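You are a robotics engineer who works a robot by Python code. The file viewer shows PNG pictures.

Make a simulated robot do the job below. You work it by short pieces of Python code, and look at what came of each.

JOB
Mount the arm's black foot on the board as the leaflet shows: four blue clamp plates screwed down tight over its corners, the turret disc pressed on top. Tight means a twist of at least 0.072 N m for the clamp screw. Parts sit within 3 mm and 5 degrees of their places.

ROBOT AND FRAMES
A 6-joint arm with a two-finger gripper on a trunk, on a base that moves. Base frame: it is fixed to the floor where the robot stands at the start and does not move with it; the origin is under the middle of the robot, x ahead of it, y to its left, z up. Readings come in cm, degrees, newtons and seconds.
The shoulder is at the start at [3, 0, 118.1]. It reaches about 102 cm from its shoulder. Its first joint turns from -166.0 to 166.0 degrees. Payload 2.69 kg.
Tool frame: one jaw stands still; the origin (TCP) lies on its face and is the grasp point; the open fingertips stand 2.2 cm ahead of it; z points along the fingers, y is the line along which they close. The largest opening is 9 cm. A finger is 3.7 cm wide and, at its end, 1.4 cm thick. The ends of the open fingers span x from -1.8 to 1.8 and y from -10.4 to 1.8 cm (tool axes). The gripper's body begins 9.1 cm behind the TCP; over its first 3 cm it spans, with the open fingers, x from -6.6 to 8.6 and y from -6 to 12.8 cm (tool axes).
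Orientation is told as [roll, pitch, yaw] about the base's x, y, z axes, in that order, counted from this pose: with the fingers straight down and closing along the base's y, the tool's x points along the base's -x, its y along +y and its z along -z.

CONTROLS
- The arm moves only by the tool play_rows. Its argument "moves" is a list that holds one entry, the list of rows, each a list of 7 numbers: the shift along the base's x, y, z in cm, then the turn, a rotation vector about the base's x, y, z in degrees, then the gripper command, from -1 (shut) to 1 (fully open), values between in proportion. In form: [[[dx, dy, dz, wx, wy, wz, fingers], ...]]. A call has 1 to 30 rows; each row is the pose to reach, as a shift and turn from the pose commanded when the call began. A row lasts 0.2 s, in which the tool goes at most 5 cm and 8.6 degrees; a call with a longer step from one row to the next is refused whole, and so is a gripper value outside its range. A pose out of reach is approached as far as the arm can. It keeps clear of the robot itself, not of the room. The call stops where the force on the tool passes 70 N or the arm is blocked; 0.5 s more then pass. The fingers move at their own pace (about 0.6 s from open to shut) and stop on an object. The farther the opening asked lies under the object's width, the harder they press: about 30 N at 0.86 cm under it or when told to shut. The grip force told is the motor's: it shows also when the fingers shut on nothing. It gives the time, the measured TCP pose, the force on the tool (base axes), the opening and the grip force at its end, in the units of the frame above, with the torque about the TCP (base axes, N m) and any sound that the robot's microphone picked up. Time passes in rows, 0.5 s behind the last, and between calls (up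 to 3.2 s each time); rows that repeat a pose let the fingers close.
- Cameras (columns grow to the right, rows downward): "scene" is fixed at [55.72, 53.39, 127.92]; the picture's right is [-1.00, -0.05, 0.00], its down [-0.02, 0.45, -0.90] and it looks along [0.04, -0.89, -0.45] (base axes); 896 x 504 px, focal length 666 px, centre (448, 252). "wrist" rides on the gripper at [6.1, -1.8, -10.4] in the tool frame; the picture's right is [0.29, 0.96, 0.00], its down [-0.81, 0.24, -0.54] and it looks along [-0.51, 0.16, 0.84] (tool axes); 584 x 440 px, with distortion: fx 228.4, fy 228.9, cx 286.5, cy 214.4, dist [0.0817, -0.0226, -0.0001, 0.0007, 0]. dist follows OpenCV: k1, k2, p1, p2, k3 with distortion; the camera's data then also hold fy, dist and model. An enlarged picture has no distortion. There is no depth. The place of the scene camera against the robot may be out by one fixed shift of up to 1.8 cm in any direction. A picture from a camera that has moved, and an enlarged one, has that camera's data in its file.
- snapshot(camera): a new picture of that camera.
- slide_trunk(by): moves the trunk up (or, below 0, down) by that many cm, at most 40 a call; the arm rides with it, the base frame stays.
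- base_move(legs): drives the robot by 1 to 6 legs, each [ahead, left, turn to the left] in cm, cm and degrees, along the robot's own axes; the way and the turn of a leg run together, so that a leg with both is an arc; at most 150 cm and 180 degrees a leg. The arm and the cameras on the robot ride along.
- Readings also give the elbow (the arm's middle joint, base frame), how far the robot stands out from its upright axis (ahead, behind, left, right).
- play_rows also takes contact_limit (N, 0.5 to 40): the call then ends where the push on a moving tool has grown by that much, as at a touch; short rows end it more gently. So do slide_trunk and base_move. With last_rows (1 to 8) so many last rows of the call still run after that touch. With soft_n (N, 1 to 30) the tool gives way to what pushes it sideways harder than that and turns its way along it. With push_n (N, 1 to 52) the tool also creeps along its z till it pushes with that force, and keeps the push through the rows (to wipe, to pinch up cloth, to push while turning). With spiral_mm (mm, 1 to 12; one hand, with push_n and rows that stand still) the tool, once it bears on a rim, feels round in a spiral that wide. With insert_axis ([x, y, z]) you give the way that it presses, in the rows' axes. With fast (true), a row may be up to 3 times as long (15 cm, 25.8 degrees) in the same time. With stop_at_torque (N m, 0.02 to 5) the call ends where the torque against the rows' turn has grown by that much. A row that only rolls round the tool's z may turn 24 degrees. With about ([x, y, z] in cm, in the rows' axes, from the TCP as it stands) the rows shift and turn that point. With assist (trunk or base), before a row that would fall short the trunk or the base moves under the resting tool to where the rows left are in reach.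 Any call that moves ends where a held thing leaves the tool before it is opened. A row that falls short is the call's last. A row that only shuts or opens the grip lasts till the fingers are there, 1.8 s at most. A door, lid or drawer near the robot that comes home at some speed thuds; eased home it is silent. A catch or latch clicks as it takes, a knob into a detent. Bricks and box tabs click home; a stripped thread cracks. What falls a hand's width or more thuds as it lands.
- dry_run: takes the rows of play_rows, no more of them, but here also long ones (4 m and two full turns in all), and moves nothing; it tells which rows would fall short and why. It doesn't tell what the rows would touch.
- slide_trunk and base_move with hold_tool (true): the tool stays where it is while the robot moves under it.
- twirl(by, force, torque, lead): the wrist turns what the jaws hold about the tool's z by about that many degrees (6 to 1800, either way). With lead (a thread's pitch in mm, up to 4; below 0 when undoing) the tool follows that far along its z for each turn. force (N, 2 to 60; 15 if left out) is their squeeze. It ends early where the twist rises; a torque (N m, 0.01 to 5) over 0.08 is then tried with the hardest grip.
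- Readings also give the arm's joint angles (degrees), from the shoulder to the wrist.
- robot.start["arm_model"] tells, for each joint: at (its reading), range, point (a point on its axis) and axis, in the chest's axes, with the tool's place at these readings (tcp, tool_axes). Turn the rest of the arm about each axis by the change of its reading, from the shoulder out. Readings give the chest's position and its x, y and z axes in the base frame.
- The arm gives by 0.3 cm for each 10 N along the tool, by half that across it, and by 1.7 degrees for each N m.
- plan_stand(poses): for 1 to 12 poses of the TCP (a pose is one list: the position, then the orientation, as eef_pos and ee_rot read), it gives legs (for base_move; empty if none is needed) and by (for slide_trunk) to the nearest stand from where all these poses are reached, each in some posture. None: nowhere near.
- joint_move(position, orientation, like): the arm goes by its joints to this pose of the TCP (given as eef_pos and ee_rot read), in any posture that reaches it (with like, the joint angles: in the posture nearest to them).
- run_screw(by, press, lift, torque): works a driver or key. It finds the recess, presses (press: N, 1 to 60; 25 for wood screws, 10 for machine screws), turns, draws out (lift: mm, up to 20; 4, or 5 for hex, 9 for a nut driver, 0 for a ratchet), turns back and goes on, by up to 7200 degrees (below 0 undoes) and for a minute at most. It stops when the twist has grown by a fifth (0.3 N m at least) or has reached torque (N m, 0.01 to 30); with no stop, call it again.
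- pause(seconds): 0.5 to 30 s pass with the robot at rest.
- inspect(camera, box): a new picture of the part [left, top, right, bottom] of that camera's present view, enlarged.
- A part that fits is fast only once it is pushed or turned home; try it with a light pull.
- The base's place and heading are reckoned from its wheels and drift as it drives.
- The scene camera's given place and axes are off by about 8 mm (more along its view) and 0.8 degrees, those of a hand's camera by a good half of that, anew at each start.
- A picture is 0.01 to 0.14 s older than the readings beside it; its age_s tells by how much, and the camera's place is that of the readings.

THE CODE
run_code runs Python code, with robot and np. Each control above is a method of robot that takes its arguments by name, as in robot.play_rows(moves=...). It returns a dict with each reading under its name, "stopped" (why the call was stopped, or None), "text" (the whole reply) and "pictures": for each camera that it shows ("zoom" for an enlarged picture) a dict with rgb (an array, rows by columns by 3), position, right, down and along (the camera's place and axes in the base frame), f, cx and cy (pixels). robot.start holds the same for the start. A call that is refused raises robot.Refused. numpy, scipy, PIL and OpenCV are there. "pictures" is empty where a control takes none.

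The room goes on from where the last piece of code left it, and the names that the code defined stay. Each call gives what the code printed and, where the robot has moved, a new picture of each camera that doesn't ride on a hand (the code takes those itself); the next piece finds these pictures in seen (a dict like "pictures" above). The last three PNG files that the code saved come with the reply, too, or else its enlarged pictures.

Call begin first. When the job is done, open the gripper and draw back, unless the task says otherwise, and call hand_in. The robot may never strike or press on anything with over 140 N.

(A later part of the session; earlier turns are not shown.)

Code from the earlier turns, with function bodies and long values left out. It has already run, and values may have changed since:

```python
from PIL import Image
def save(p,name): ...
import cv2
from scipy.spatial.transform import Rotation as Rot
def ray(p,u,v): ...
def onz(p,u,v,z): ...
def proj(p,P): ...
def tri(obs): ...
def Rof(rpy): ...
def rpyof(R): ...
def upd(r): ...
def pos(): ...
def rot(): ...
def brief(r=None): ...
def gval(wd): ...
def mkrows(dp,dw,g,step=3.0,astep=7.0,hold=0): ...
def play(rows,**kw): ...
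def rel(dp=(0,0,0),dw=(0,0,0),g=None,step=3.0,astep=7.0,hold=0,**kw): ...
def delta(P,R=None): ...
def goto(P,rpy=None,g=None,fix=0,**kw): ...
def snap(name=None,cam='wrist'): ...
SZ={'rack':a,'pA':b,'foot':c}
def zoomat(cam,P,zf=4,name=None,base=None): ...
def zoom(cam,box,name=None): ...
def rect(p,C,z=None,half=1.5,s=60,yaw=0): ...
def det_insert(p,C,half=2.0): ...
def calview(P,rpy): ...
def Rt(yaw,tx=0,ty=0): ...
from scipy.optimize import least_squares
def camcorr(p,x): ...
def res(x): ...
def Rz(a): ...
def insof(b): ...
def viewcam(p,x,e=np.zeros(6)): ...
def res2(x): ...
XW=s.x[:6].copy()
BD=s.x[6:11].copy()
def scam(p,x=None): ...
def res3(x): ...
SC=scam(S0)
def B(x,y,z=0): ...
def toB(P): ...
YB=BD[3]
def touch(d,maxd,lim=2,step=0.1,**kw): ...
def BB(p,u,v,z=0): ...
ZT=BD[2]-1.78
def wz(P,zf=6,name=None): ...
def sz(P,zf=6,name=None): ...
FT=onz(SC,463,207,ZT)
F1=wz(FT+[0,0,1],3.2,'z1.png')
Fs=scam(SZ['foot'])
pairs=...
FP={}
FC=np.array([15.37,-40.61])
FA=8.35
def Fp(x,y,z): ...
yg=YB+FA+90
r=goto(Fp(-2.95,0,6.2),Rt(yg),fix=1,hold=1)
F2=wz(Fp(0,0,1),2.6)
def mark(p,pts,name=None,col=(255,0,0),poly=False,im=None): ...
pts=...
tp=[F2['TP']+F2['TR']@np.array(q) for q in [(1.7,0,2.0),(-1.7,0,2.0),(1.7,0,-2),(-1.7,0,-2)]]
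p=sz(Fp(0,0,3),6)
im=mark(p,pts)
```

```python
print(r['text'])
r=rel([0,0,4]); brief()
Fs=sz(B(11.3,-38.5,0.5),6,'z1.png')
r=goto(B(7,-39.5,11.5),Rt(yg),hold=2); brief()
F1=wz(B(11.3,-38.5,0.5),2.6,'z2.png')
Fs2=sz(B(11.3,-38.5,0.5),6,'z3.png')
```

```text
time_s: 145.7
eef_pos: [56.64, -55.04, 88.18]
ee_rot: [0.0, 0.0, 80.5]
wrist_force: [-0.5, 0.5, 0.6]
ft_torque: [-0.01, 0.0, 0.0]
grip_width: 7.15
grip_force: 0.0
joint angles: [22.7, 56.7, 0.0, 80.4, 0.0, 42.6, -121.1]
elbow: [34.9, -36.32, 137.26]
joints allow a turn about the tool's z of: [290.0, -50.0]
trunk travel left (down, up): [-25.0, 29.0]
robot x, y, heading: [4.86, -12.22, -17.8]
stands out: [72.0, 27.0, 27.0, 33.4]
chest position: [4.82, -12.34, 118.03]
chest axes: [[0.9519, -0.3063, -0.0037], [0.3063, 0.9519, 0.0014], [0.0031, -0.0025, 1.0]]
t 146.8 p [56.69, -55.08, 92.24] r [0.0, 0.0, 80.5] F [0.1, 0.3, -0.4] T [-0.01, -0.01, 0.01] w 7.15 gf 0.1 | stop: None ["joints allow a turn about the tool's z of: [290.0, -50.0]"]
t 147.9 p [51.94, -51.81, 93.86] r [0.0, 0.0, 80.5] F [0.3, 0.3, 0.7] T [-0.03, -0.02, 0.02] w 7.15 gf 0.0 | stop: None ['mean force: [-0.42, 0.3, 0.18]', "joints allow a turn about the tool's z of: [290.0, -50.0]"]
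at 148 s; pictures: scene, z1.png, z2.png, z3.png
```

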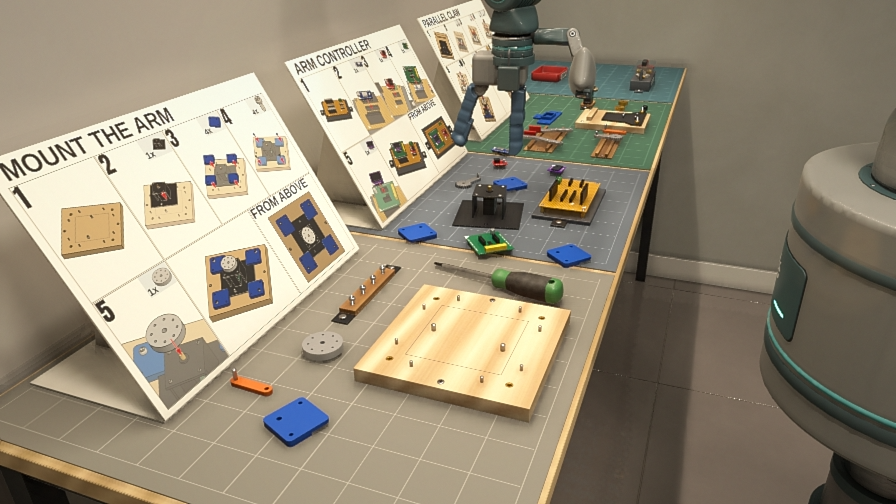

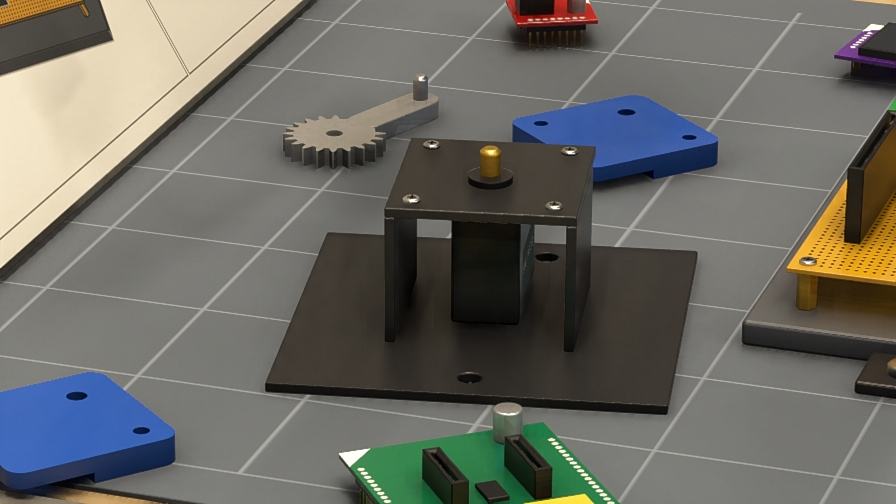

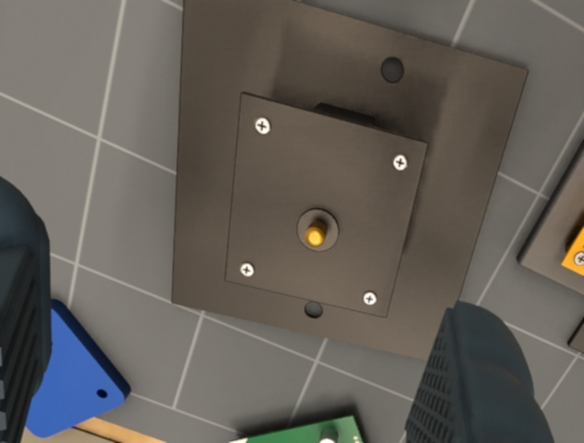

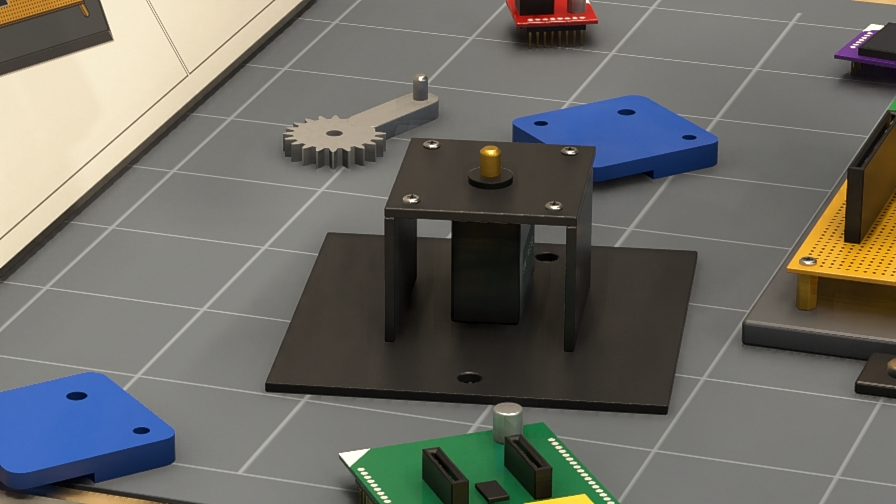

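```python
pairs={'c++':((172,302),(266,384)),'c--':((528,69),(697,252)),'h+':((313.5,310),(469.5,377.5)),'h-':((392.5,69.5),(546.5,257)),'shaft':((315.5,238),(490,150)),'sc++':((247,270),(411.5,198.5)),'sc-+':((370,298.5),(554,205)),'sc--':((400.5,162),(570,150.5)),'sc+-':((262.5,125.5),(431.5,144.5)),'t++':((225,281),(386,211)),'t-+':((387,318),(579,219)),'t--':((427,143),(596,147)),'t+-':((242,93),(412,139))}
FP={}
for k,(a,b) in pairs.items():
    X,e=tri([(F1,*a),(Fs,*b)]); FP[k]=toB(X); print(k,toB(X),e)
FC=np.mean([FP[k] for k in ['sc++','sc-+','sc--','sc+-']],0)[:2]
d=FP['c++']-FP['c--']; a1=np.degrees(np.arctan2(d[1],d[0]))-45
d=FP['h+']-FP['h-']; a2=np.degrees(np.arctan2(d[1],d[0])-np.arctan2(9,1.2)); print(FC,a1,a2)
FA=(a1+a2)/2; yg=YB+FA+90
r=goto(Fp(-2.95,0,9),Rt(yg)); brief(); r=goto(Fp(-2.95,0,6.2),Rt(yg),fix=1,hold=1); brief()
F2=wz(Fp(0,0,1),2.6)
def footpts(): return [Fp(a*2.7,b*2.8,2.5) for a in(-1,1) for b in (-1,1)]+[Fp(0,4.5,-1.58),Fp(-1.2,-4.5,-1.58),Fp(0,0,3.5)]+[Fp(a*5.55,b*5.55,-1.58) for a in(-1,1) for b in (-1,1)]
pts=footpts(); im=mark(F2,pts)
tp=[F2['TP']+F2['TR']@np.array(q) for q in [(1.7,0,2.0),(-1.7,0,2.0),(1.7,0,-2),(-1.7,0,-2)]]
mark(F2,tp,'z1.png',(0,255,0),im=im)
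p=sz(Fp(0,0,3),6); im=mark(p,pts); mark(p,tp,'z2.png',(0,255,0),im=im)
```

```text
c++ [ 14.559 -32.654  -1.6  ] [0.031, 0.031]
c-- [  5.831 -45.771  -1.585] [0.014, 0.014]
h+ [  9.308 -34.783  -1.53 ] [0.038, 0.038]
h- [  9.893 -43.841  -1.537] [0.035, 0.035]
shaft [ 10.181 -39.184   3.501] [0.054, 0.054]
sc++ [ 11.796 -37.019   2.641] [0.034, 0.034]
sc-+ [  7.875 -37.815   2.655] [0.037, 0.037]
sc-- [  8.709 -42.039   2.638] [0.029, 0.029]
sc+- [ 12.64  -41.246   2.621] [0.034, 0.034]
t++ [ 12.325 -36.298   2.476] [0.009, 0.009]
t-+ [  7.044 -37.377   2.513] [0.008, 0.008]
t-- [  8.195 -42.821   2.524] [0.003, 0.003]
t+- [ 13.418 -41.767   2.508] [0.032, 0.032]
[ 10.255 -39.53 ] 11.362348291292868 11.291258466433405
t 148.5 p [52.11, -52.66, 91.02] r [0.0, 0.0, 83.7] F [0.0, -0.6, 1.2] T [0.0, 0.02, 0.01] w 7.15 gf 0.1 | stop: None ["joints allow a turn about the tool's z of: [290.0, -40.0]"]
t 149.9 p [52.19, -52.54, 88.37] r [0.0, -0.1, 83.2] F [-0.5, 0.0, 0.2] T [0.0, -0.02, -0.02] w 7.15 gf 0.1 | stop: None ["joints allow a turn about the tool's z of: [290.0, -40.0]"]
at 150 s; pictures: scene, z1.png, z2.png
```

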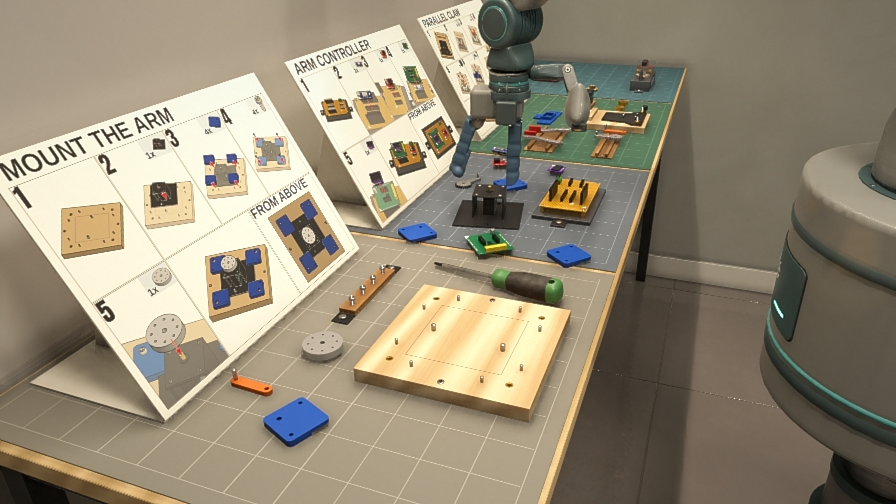

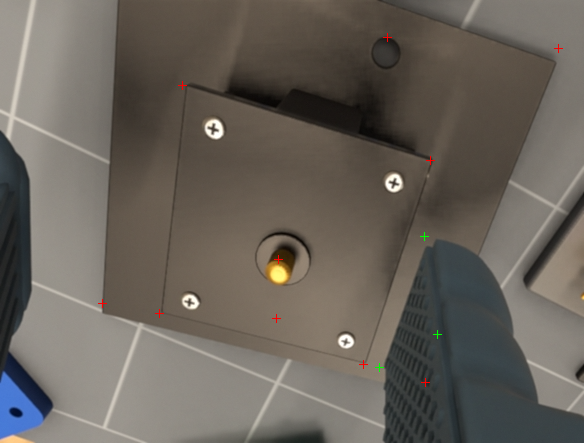

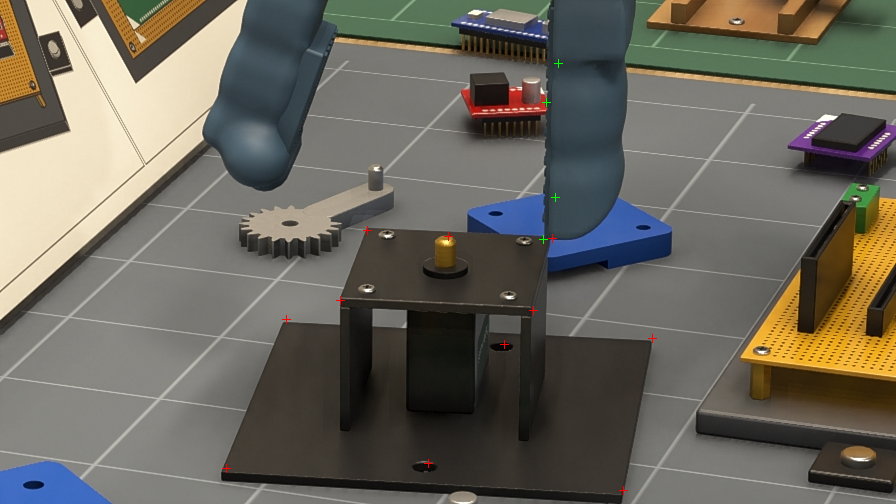

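```python
FC=np.array([10.19,-39.21])
r=goto(Fp(-2.92,0,5.5),Rt(yg)); 
r=goto(Fp(-2.92,0,1.6),Rt(yg),step=0.5,contact_limit=4); brief()
p=sz(Fp(0,0,1),6); mark(p,footpts(),'z1.png')
if not r['stopped']:
    r=rel([0,0,0],g=gval(6.0),hold=1); r=rel(Rz(yg)@np.array([0,-0.12,0]),g=gval(5.6),hold=1); brief()
    r=rel(g=gval(4.4),hold=3); brief()
    p=sz(Fp(0,0,1),6); mark(p,footpts(),'z2.png')
```

```text
t 152.5 p [51.95, -52.22, 83.74] r [0.1, -0.1, 83.7] F [-0.2, 0.2, -0.7] T [0.04, 0.01, 0.01] w 7.15 gf 0.1 | stop: None ["joints allow a turn about the tool's z of: [290.0, -40.0]"]
t 154.1 p [52.09, -52.19, 83.72] r [0.2, -0.2, 83.7] F [0.5, 0.6, 0.3] T [0.02, 0.0, 0.01] w 5.58 gf 0.3 | stop: None ["joints allow a turn about the tool's z of: [290.0, -40.0]"]
t 155.3 p [52.05, -52.22, 83.71] r [0.2, -0.2, 83.7] F [-0.8, 0.8, 4.0] T [0.2, -0.21, 0.06] w 5.44 gf 29.8 | stop: None ['mean force: [-0.21, 0.2, 1.05]', "joints allow a turn about the tool's z of: [290.0, -40.0]"]
at 155 s; pictures: scene, z1.png, z2.png
```

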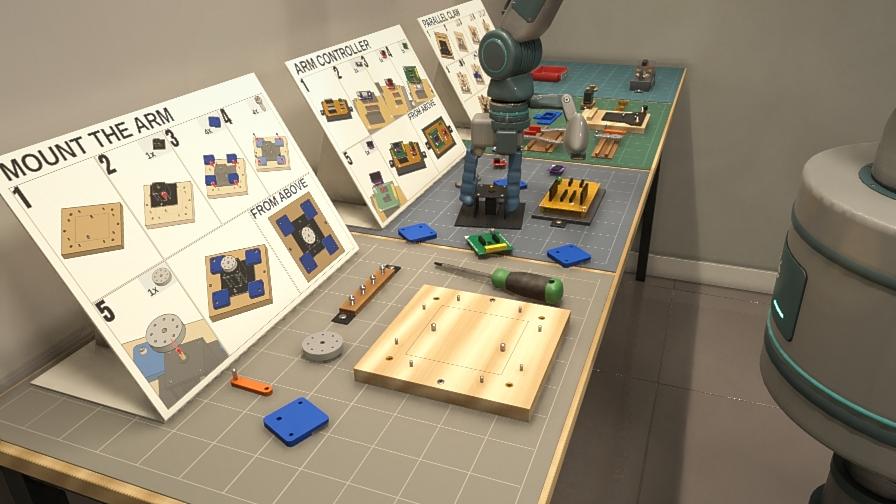

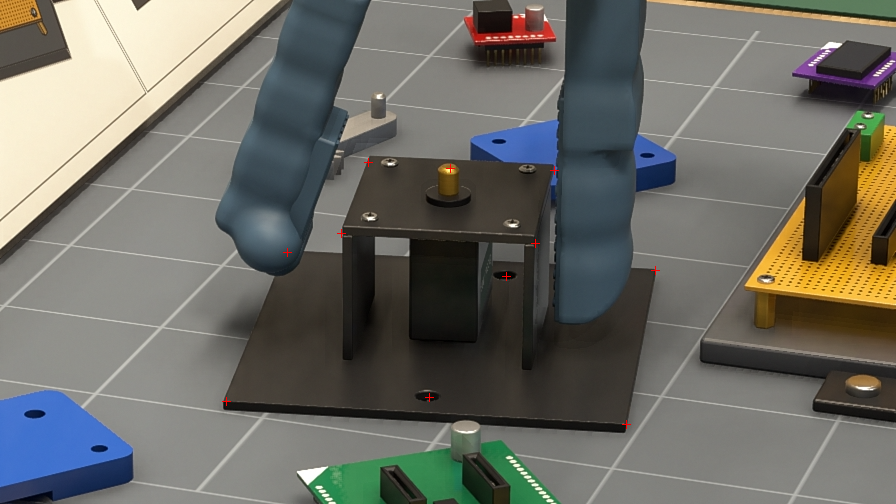

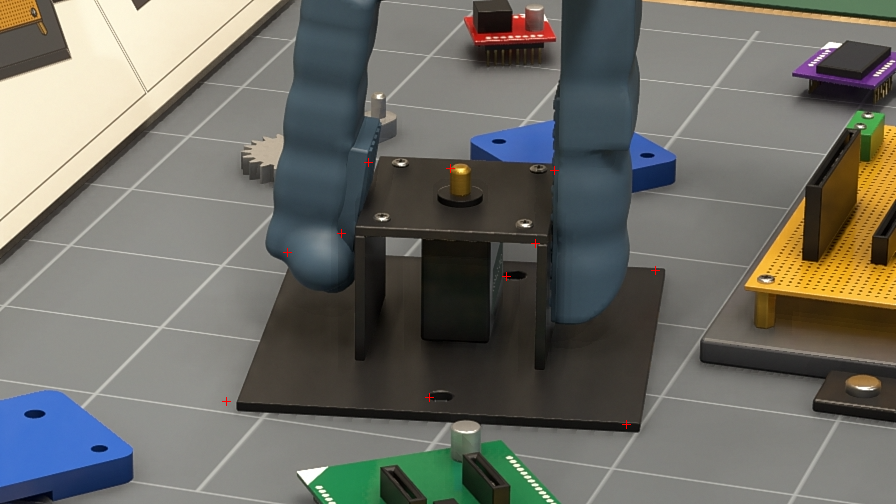

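```python
r=rel([0,0,1.5],step=0.5); brief()
r=rel([0,0,6.5],step=2); brief()
r=goto(B(0,2.7,10),Rt(YB),step=2.5,astep=6); brief()
r=goto(B(0,2.7,5.4),Rt(YB),step=1.5,fix=1,hold=1); brief()
W=wz(B(-2,0,1.5),2.4,'z1.png'); Sx=sz(B(0,0,2.5),6,'z2.png'); Wn=wz(B(-4.5,1.2,2.2),6,'z3.png')
```

```text
t 156.6 p [52.25, -52.29, 85.23] r [0.3, -0.4, 83.8] F [0.0, 0.1, -2.2] T [-0.04, 0.06, -0.01] w 5.49 gf 30.3 | stop: None ["joints allow a turn about the tool's z of: [290.0, -40.0]"]
t 157.8 p [52.18, -52.26, 91.83] r [-0.1, 0.0, 83.9] F [-0.2, 0.1, -2.4] T [0.04, 0.06, 0.01] w 5.49 gf 29.8 | stop: None ["joints allow a turn about the tool's z of: [290.0, -40.0]"]
t 162.9 p [58.24, -9.66, 92.3] r [0.0, 0.1, -17.9] F [0.2, 0.3, -1.5] T [0.06, -0.03, -0.02] w 5.49 gf 30.0 | stop: None ["joints allow a turn about the tool's z of: [150.0, -190.0]"]
t 164.6 p [58.11, -9.48, 87.57] r [0.2, -0.3, -18.0] F [0.4, 0.6, -1.3] T [0.06, -0.01, 0.01] w 5.49 gf 29.6 | stop: None ["joints allow a turn about the tool's z of: [150.0, -190.0]"]
at 165 s; pictures: scene, z1.png, z2.png, z3.png
```

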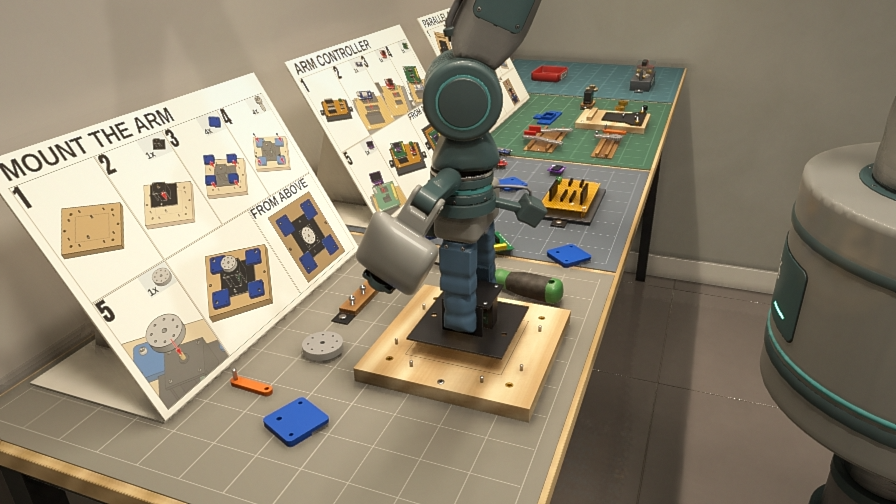

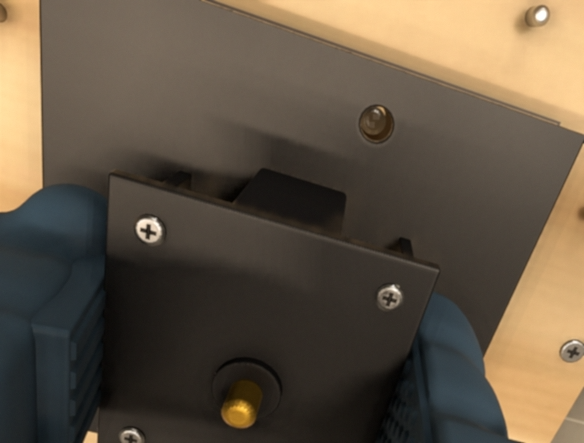

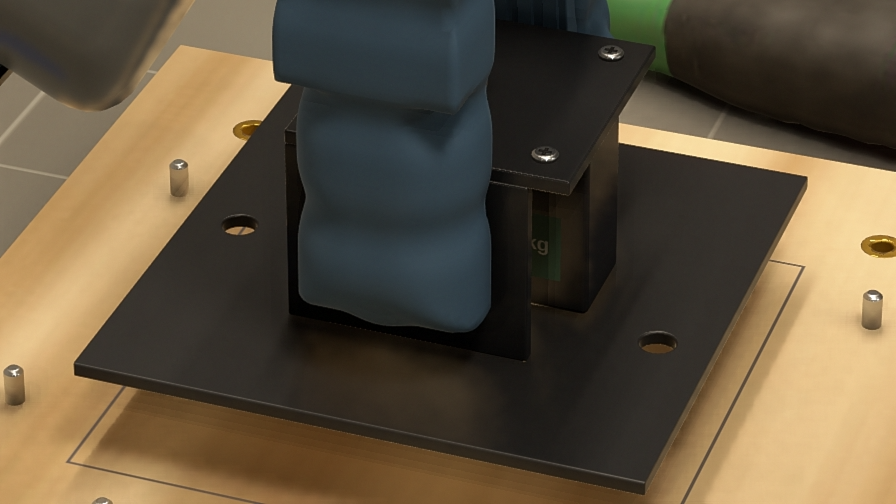

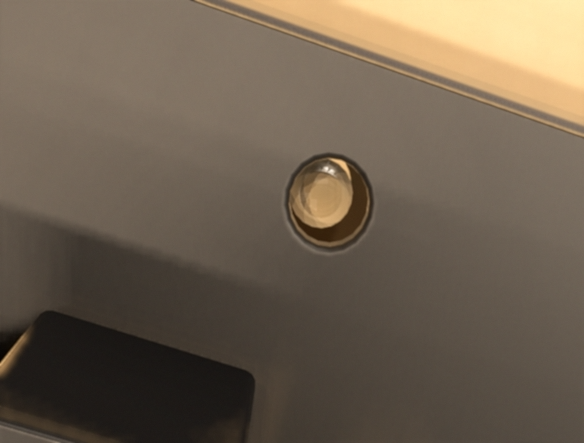

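```python
def fitpose(obs,x0,prior=None):
    """obs: (cam, model point, uv, sigma px); x = x,y,z (board), roll,pitch,yaw"""
    def f(x):
        R=Rot.from_euler('xyz',x[3:],degrees=True).as_matrix(); o=[]
        for p,m,uv,sg in obs: o+=list((proj(p,B(*(x[:3]+R@np.array(m,float))))[0]-uv)/sg)
        if prior is not None: o+=list((x-x0)/prior)
        return np.array(o)
    s=least_squares(f,np.array(x0,float)); return s.x,s.fun,np.sqrt(np.diag(np.linalg.inv(s.jac.T@s.jac)))
def shiftcam(p,P,uv):
    """shift the camera so that known point P lands on uv"""
    O,d=ray(p,*uv); e=np.asarray(P)-O; e=e-d*(e@d); q=dict(p); q['position']=O+e; return q,e
Wc,e=shiftcam(Wn,B(-4.5,1.2,0.87),(323,200)); print('wrist shift',e)
obs=[(Sx,(5.55,5.55,0),(75,362),1),(Sx,(-5.55,5.55,0),(644,483),1),(Sx,(-5.55,-5.55,0),(807,178),1),(Sx,(4.5,0,0),(240,224.5),1),(Sx,(-4.5,1.2,0),(657.5,342),1),(Wc,(-4.5,1.2,0),(330,202),2)]
x,f,sd=fitpose(obs,[0,0,2.2,0,0,0]); print(x,sd,f)
```

```text
wrist shift [-0.052 -0.018 -0.007]
[-0.141  0.006  2.237  0.097 -0.186 -0.059] [0.009 0.018 0.017 0.151 0.142 0.126] [ 1.005 -0.023 -0.175 -0.532 -0.433 -0.347  0.277 -0.142  1.095  1.257  0.052  1.472]
at 165 s; pictures: none, as the robot has not moved
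```

```python
def vB(x,y,z): return Rz(YB)@np.array([x,y,z],float)
r=rel(vB(0.14,0,-0.9),step=0.4,hold=1); brief()
Sx=sz(B(0,0,1.5),6); 
pts=[B(5.55,5.55,1.34),B(-5.55,5.55,1.34),B(-5.55,-5.55,1.34),B(4.5,0,1.34),B(-4.5,1.2,1.34)]; mark(Sx,pts,'z1.png'); print(proj(Sx,pts))
Wn=wz(B(-4.5,1.2,1.3),6,'z2.png')
```

```text
t 165.6 p [58.22, -9.53, 86.34] r [0.1, -0.3, -18.0] F [0.3, -0.5, -1.7] T [0.05, -0.05, -0.01] w 5.49 gf 30.0 | stop: None ["joints allow a turn about the tool's z of: [150.0, -190.0]"]
[[ 71.661 353.852]
 [635.837 473.6  ]
 [798.07  165.14 ]
 [234.957 214.267]
 [650.7   332.985]]
at 166 s; pictures: scene, z1.png, z2.png
```

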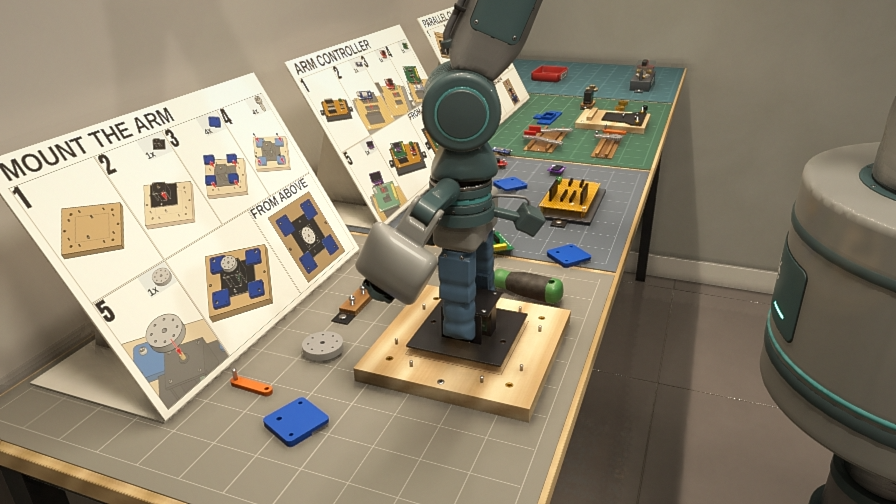

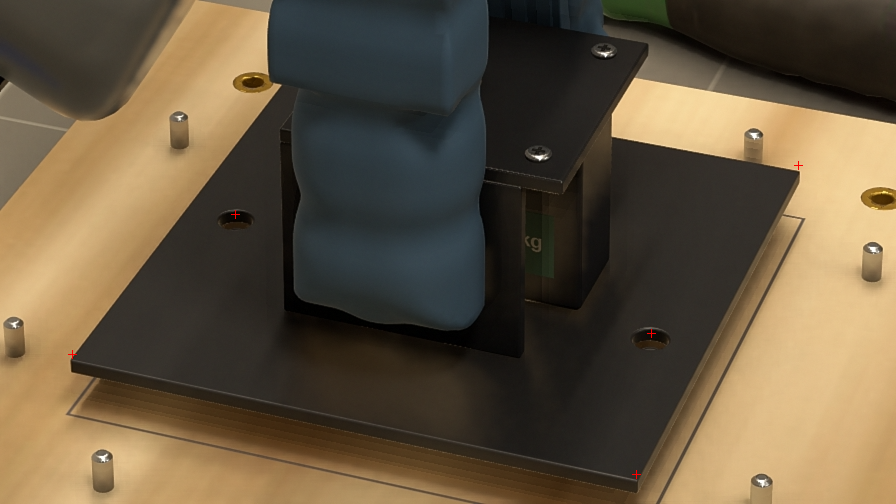

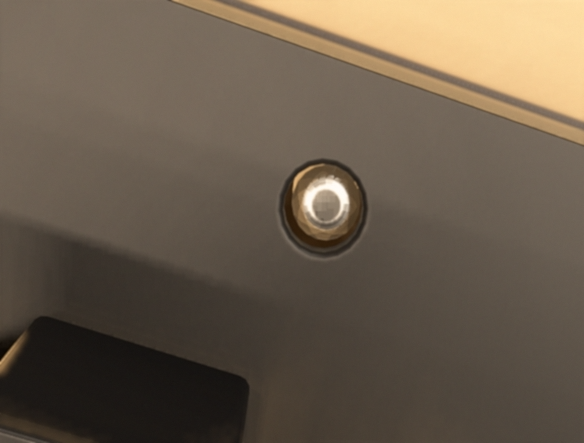

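```python
r=touch([0,0,-1],1.3,4,step=0.08); brief(); print(toB(pos()))
Sx=sz(B(0,0,1.0),6); 
pts=[B(5.55,5.55,0.2),B(-5.55,5.55,.2),B(-5.55,-5.55,.2),B(4.5,0,.2),B(-4.5,1.2,.2)]; mark(Sx,pts,'z1.png')
```

```text
t 169.1 p [58.19, -9.6, 85.52] r [0.2, -0.3, -18.0] F [-0.1, 1.4, -1.5] T [0.12, -0.02, 0.02] w 5.43 gf 30.2 | stop: stopped in row 15: the force on the tool changed by as much as was asked; the commanded pose now lies on the row's line, as far along as the tool got ["joints allow a turn about the tool's z of: [150.0, -190.0]", "stopped in row 15: the force on the tool changed by as much as was asked; the commanded pose now lies on the row's line, as far along as the tool got"]
[-0.006  2.645  3.348]
at 169 s; pictures: scene, z1.png
```

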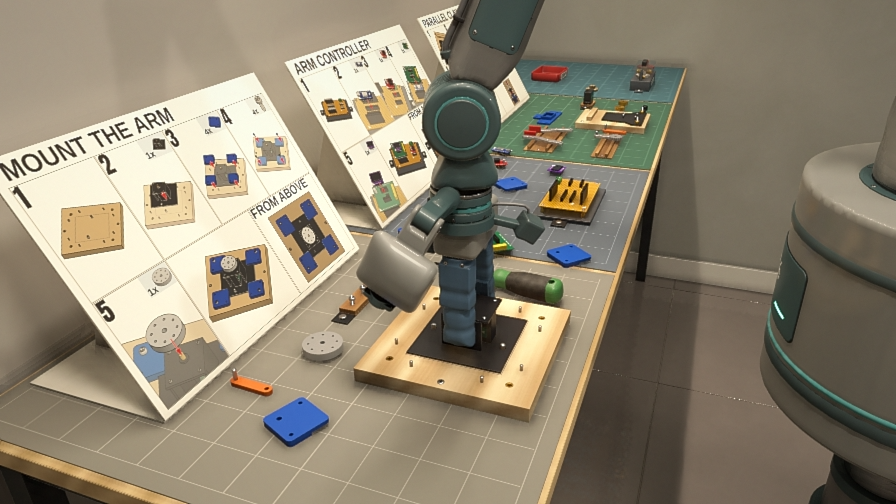

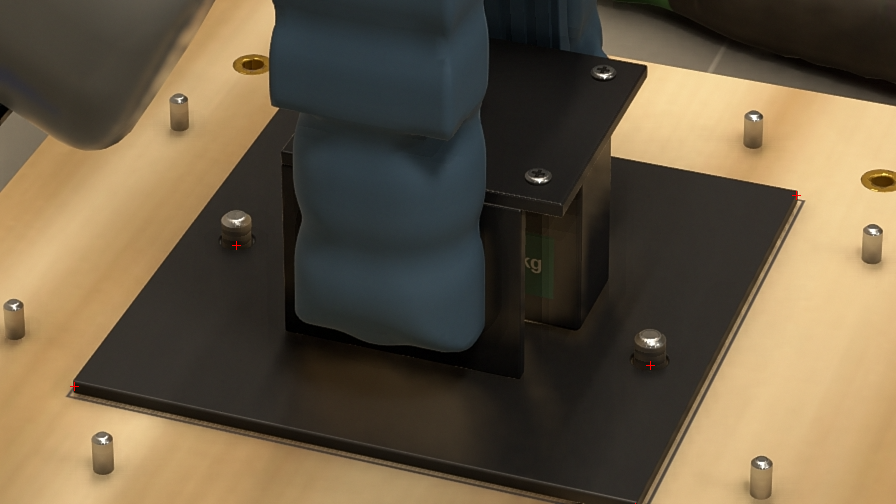

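```python
r=rel([0,0,-0.1],hold=3); brief()
r=rel(g=gval(7),hold=3); brief()
r=rel(vB(0,0.3,0)); r=rel([0,0,9],step=2); brief()
r=goto(B(4,18,13),Rt(YB),g=1.0,hold=1); brief()
Sx=sz(B(0,0,1.0),6); mark(Sx,pts,'z1.png')
Wa=wz(B(12.1,18.3,-1.08),5,'z2.png')
```

```text
t 169.9 p [58.14, -9.58, 85.52] r [0.2, -0.3, -18.0] F [-0.1, 1.0, -0.5] T [0.05, -0.17, -0.06] w 5.43 gf 29.7 | stop: None ['mean force: [0.65, 0.29, 0.63]', "joints allow a turn about the tool's z of: [150.0, -190.0]"]
t 171.1 p [58.18, -9.58, 85.5] r [0.1, -0.3, -18.0] F [-0.6, 1.4, 0.4] T [-0.04, -0.01, -0.01] w 6.96 gf 0.0 | stop: None ['mean force: [0.03, 2.37, 1.06]', "joints allow a turn about the tool's z of: [150.0, -190.0]"]
t 173.2 p [58.1, -9.29, 94.6] r [0.1, -0.3, -18.0] F [-0.5, 0.8, 0.2] T [0.01, 0.03, -0.04] w 6.96 gf 0.1 | stop: None ["joints allow a turn about the tool's z of: [150.0, -190.0]"]
t 175.0 p [66.91, 3.55, 94.99] r [-0.1, -0.2, -17.9] F [0.4, 0.3, -1.0] T [0.01, -0.02, 0.02] w 8.97 gf 0.1 | stop: None ["joints allow a turn about the tool's z of: [140.0, -200.0]"]
at 175 s; pictures: scene, z1.png, z2.png
```

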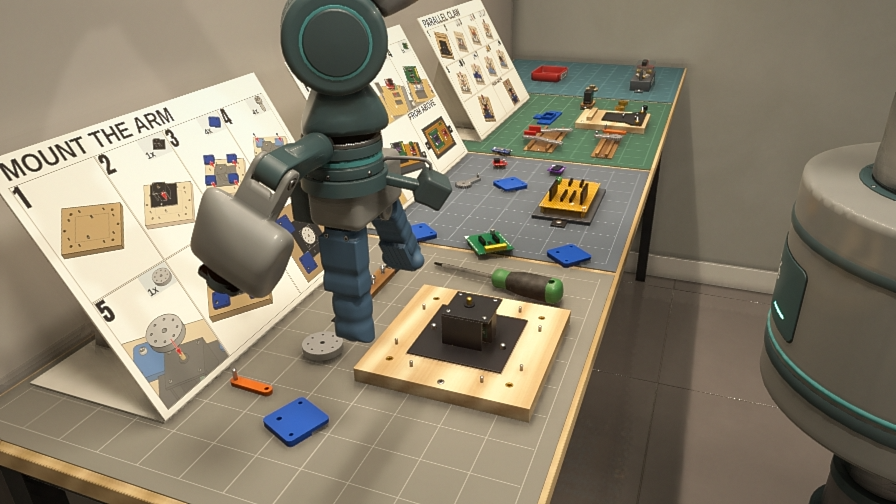

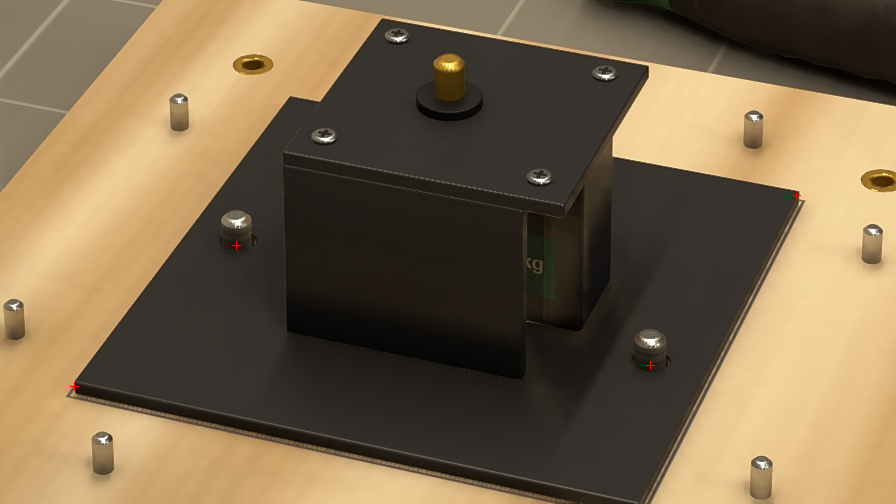

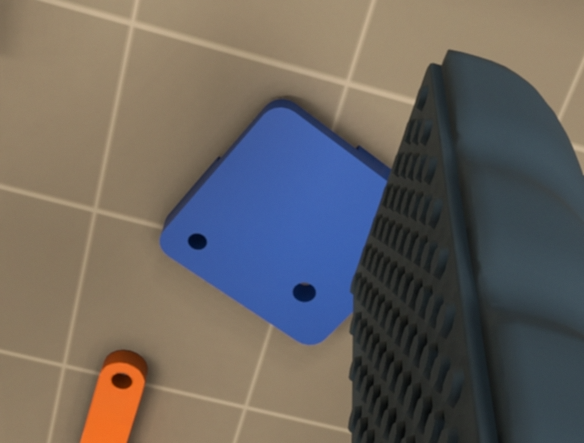

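```python
def det_holes(p,C,half=4.2,s=50):
    """dark round holes in a blue top face, rectified on the level of C; gives (uv in p, diameter)"""
    im,back=rect(p,C,half=half,s=s,yaw=YB); f=im.astype(float)
    blue=(f[...,2]>1.5*f[...,0]+5)&(f[...,2]>1.25*f[...,1])&(f[...,2]>60)
    if blue.sum()<2000: return [],im
    med=np.median(f[...,2][blue]); 
    loc=cv2.medianBlur(im[...,2].copy(),61).astype(float)
    m=(blue&(f[...,2]>0.72*np.minimum(loc,med*1.1))).astype(np.uint8)
    cs,h=cv2.findContours(m,cv2.RETR_CCOMP,cv2.CHAIN_APPROX_NONE)
    out=[];im=im.copy()
    for c,hh in zip(cs,h[0]):
        A=cv2.contourArea(c)/s/s
        if hh[3]>=0 and 0.08<A<0.4 and len(c)>8:
            (u,v),(a,b),_=cv2.fitEllipse(c)
            if min(a,b)/max(a,b)>0.7:
                out.append((proj(p,back(u,v))[0],(a+b)/2/s)); cv2.circle(im,(int(round(u)),int(round(v))),int((a+b)/4)+3,(255,0,0),1)
    return out,im
r=goto(B(13,23.5,10),Rt(YB),hold=2); brief()
Wa=wz(B(12.1,18.3,-1.08),4.5); Sa=scam(SZ['pA'])
ha,ia=det_holes(Wa,B(12.1,18.3,-1.08)); hs,is_=det_holes(Sa,B(12.1,18.3,-1.08))
Image.fromarray(np.hstack([ia,is_])).save('z1.png')
for uv,d in ha: print('w',BB(Wa,*uv,-1.08),d)
for uv,d in hs: print('s',BB(Sa,*uv,-1.08),d)
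```

```text
t 176.3 p [76.83, 6.5, 92.24] r [-0.2, 0.2, -17.8] F [0.1, -0.9, 0.2] T [0.01, 0.01, 0.02] w 8.97 gf 0.1 | stop: None ['mean force: [0.73, 0.61, 0.03]', "joints allow a turn about the tool's z of: [140.0, -200.0]"]
w [11.263 20.532 -1.08 ] 0.48498996734619143
w [13.047 16.06  -1.08 ] 0.49025129318237304
w [13.733 18.928 -1.08 ] 0.6036382484436035
s [11.323 20.456 -1.08 ] 0.4878927040100098
s [13.108 15.989 -1.08 ] 0.487639045715332
s [13.791 18.853 -1.08 ] 0.6059297561645508
at 176 s; pictures: scene, z1.png
```

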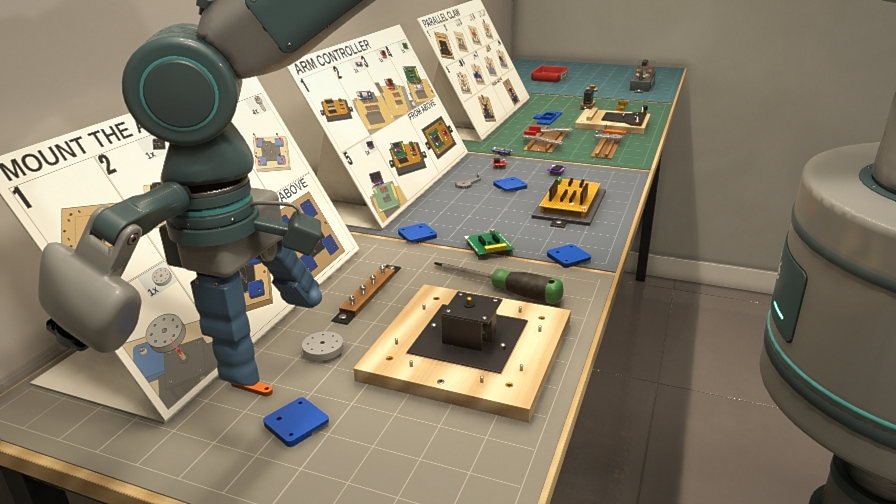

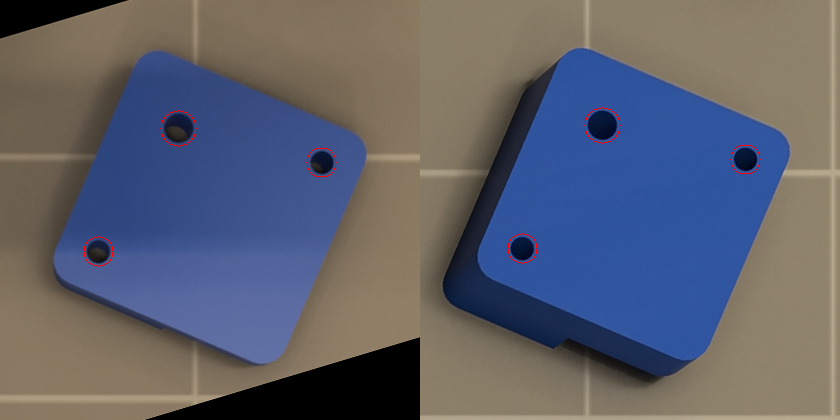

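```python
r=goto(B(6,20,13),Rt(YB)); brief()
ZP=-1.02
def plate_from(p,C,z=None):
    hs,im=det_holes(p,C)
    z=C[2] if z is None else z
    if len(hs)!=3: return None,im
    P=np.array([toB(onz(p,*uv,z))[:2] for uv,d in hs])
    D=[np.linalg.norm(P[(i+1)%3]-P[(i+2)%3]) for i in range(3)]; k=int(np.argmax(D))
    a,b=P[(k+1)%3],P[(k+2)%3]; c=(a+b)/2; n=np.array([-(a-b)[1],(a-b)[0]]); n*=np.sign(n@(P[k]-c))
    return dict(c=c,phi=np.degrees(np.arctan2(n[1],n[0])),D=np.round(sorted(D),3)),im
PL={};ims=[]
for k,c in dict(A=(12.1,18.3),B=(18.7,-27.5),C=(-6.1,-27.5),D=(10.5,-53.4)).items():
    p=sz(B(*c,ZP),6); q,im=plate_from(p,B(*c,ZP)); PL[k]=q; print(k,q); ims.append(im)
Image.fromarray(np.vstack([np.hstack(ims[:2]),np.hstack(ims[2:])])).save('z1.png')
O,d=ray(Sa,405,403);P=onz(Sa,405,366,BD[2]+ZP); t=((P-O)[:2]@d[:2])/(d[:2]@d[:2]); print('thick',P[2]-(O+t*d)[2])
print(tri([(Wa,*ha[2][0]),(Sa,*hs[2][0])])[0]-BD[:3])
```

```text
t 177.4 p [69.37, 5.15, 95.24] r [0.5, 0.1, -18.0] F [0.1, 0.0, -0.6] T [-0.05, 0.01, -0.04] w 8.97 gf 0.2 | stop: None ["joints allow a turn about the tool's z of: [130.0, -200.0]"]
A {'c': array([12.17 , 18.281]), 'phi': np.float64(21.82219937273202), 'D': array([2.941, 2.941, 4.805])}
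B {'c': array([ 18.622, -27.366]), 'phi': np.float64(-85.40208489592472), 'D': array([2.938, 2.939, 4.803])}
C {'c': array([ -6.079, -27.523]), 'phi': np.float64(4.051742080529774), 'D': array([2.938, 2.943, 4.805])}
D {'c': array([ 10.661, -53.376]), 'phi': np.float64(-86.45632300400449), 'D': array([2.939, 2.941, 4.805])}
thick 0.760638676409414
[18.853 13.831 -0.984]
at 177 s; pictures: scene, z1.png
```

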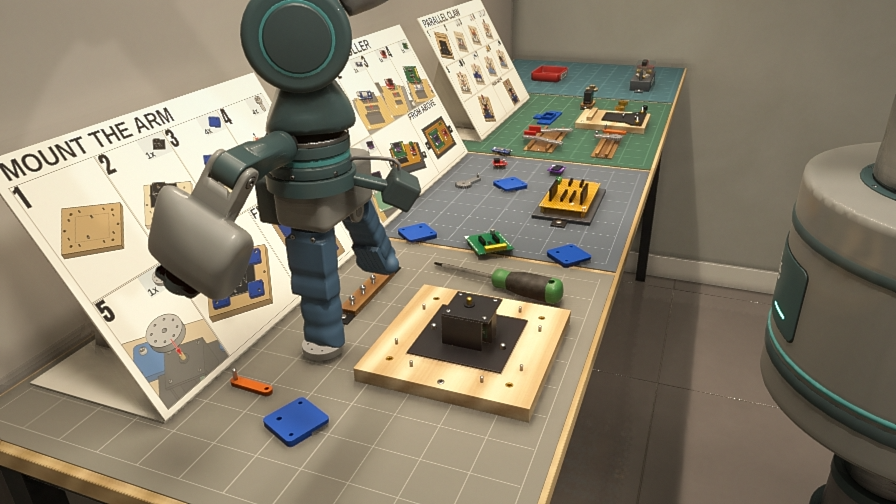

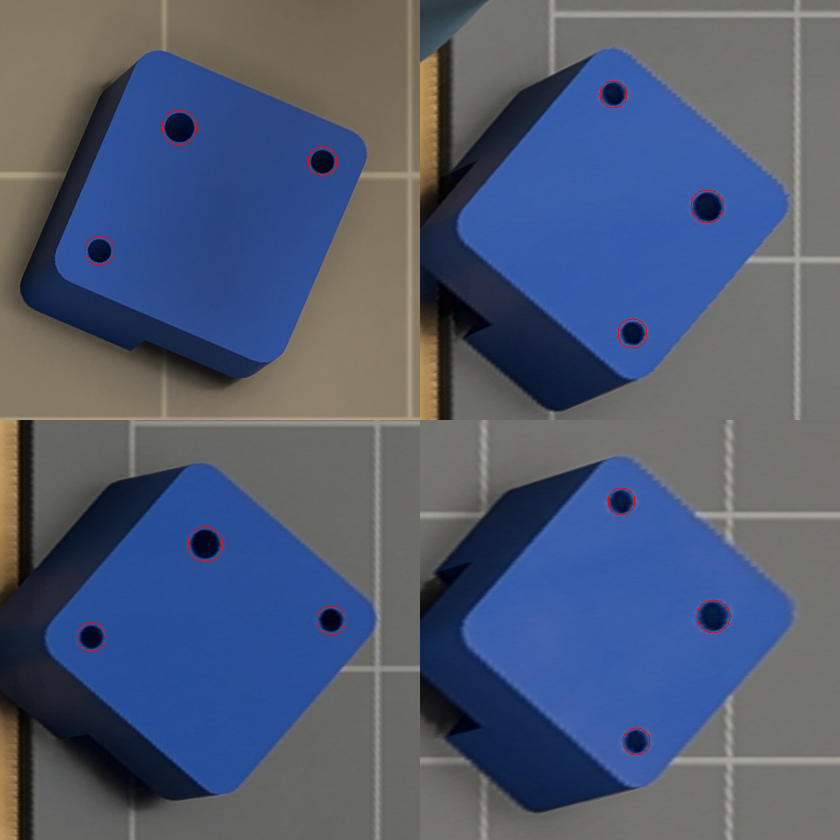

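```python
TIP=1.98; TH=7.5
def uy(yaw): return Rz(YB+yaw)@np.array([0,1.,0])
def plate_pose(c,yaw,ztop,gap=0.0):
    R=Rt(YB+yaw,-TH); Pc=B(c[0],c[1],ztop)+uy(yaw)*(2.5+gap)
    return Pc-R@np.array([0,0,TIP-0.38]),R
def outline(c,phi,z):
    return [B(*(np.r_[c,z]+Rz(phi-45)@np.array([a,b,0]))) for a,b in [(2.5,2.5),(-2.5,2.5),(-2.5,-2.5),(2.5,-2.5)]]
def approach_plate(k,yaw):
    q=PL[k]; P,R=plate_pose(q['c'],yaw,-1.0,0.2)
    r=goto(P+[0,0,9],R,g=gval(5.9),step=3); r=goto(P+[0,0,2.2],R,step=2,fix=1,hold=1); brief()
    p=wz(B(*q['c'],-1.0),3.2); qw,im=plate_from(p,B(*q['c'],-1.0)); print('wrist',qw)
    s=sz(B(*q['c'],0),6); qs,im=plate_from(s,B(*q['c'],-1.0)); print('scene',qs)
    tp=[p['TP']+p['TR']@np.array(v)-[0,0,2.2] for v in [(1.7,0,1.6),(-1.7,0,1.6)]]
    im=mark(p,outline(q['c'],q['phi'],-1.0),poly=True); mark(p,tp,'z1.png',(0,255,0),True,im)
    save(s,'z2.png')
    return P,R,qw
yaw=PL['A']['phi']+45
P,R,qw=approach_plate('A',yaw)
```

```text
t 182.0 p [72.81, 3.04, 85.1] r [7.6, -0.1, 49.0] F [0.4, 0.2, 0.0] T [0.0, 0.02, 0.0] w 5.86 gf 0.2 | stop: None ["joints allow a turn about the tool's z of: [210.0, -130.0]"]
wrist {'c': array([12.206, 18.332]), 'phi': np.float64(21.825564135179988), 'D': array([2.946, 2.947, 4.816])}
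scene None
at 182 s; pictures: scene, z1.png, z2.png
```

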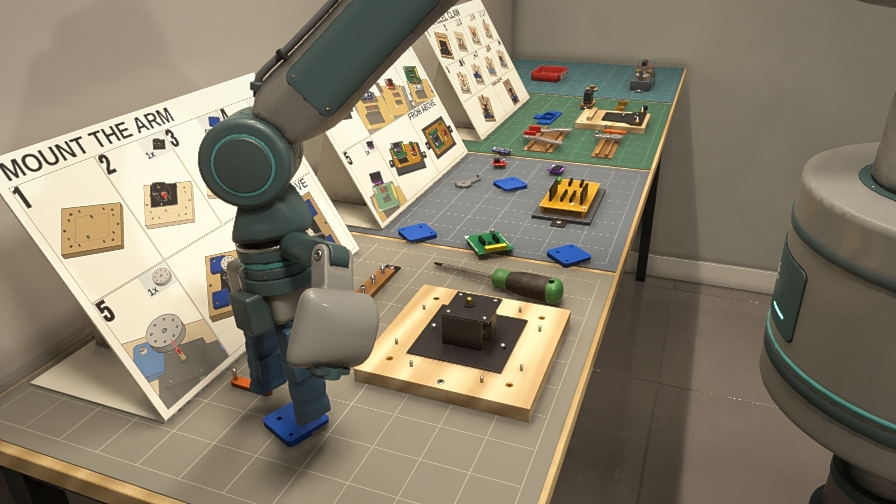

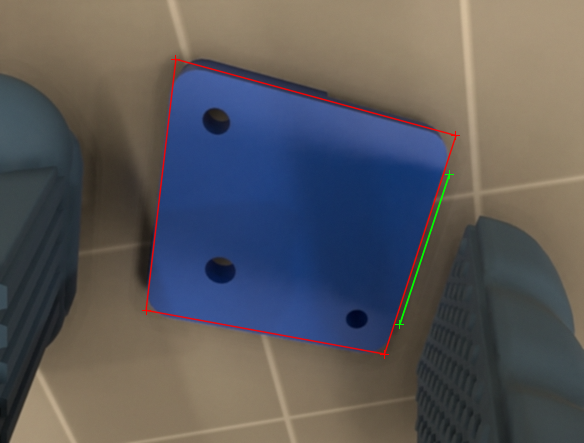

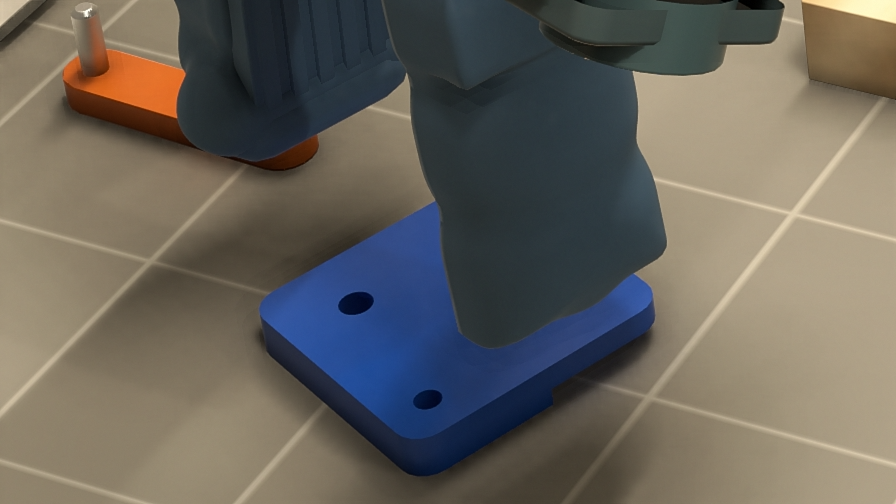

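```python
def grasp_plate(P,R,yaw):
    r=goto(P+[0,0,0.6],R,step=0.6,contact_limit=4); brief()
    if r['stopped']: return r
    r=rel(-uy(yaw)*0.08,g=gval(5.45),hold=2)
    r=touch([0,0,-1],1.0,2.0,step=0.06); brief(); print('touch z',toB(pos())[2],'plan',toB(P)[2])
    r=rel([0,0,0.03],g=gval(4.85),hold=3); brief()
    r=rel(g=gval(4.2),hold=3); brief()
    r=rel([0,0,1.5],step=0.3); brief()
    return r
r=grasp_plate(P,R,yaw)
c=PL['A']['c']; p=wz(B(*c,0.5),3.0,'z1.png'); s=sz(B(*c,0.5),6,'z2.png')
```

```text
t 183.1 p [72.63, 3.19, 83.28] r [7.5, -0.1, 49.0] F [0.1, 0.0, 0.0] T [-0.04, 0.03, 0.0] w 5.86 gf 0.0 | stop: None ["joints allow a turn about the tool's z of: [210.0, -130.0]"]
t 187.5 p [72.69, 3.05, 82.64] r [7.5, 0.0, 49.3] F [0.5, 0.5, 0.5] T [-0.06, 0.04, 0.03] w 5.45 gf 0.1 | stop: stopped in row 15: the force on the tool changed by as much as was asked; the commanded pose now lies on the row's line, as far along as the tool got ["joints allow a turn about the tool's z of: [210.0, -130.0]", "stopped in row 15: the force on the tool changed by as much as was asked; the commanded pose now lies on the row's line, as far along as the tool got"]
touch z 0.4678983301198656 plan 0.5863117781980947
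t 188.6 p [72.71, 3.13, 82.82] r [7.5, 0.1, 49.3] F [-0.9, -0.4, -0.5] T [0.03, 0.0, -0.01] w 4.96 gf 3.3 | stop: None ['mean force: [0.03, -0.14, -0.23]', "joints allow a turn about the tool's z of: [210.0, -130.0]"]
t 189.8 p [72.75, 3.08, 82.86] r [7.5, 0.2, 49.2] F [0.5, 0.2, -0.8] T [0.01, 0.03, 0.01] w 4.89 gf 21.7 | stop: None ['mean force: [0.19, 0.2, 0.05]', "joints allow a turn about the tool's z of: [210.0, -130.0]"]
t 191.1 p [72.66, 3.08, 84.13] r [7.4, 0.2, 49.2] F [0.1, 0.3, -1.2] T [0.01, -0.02, 0.0] w 4.89 gf 21.7 | stop: None ["joints allow a turn about the tool's z of: [210.0, -130.0]"]
at 191 s; pictures: scene, z1.png, z2.png
```

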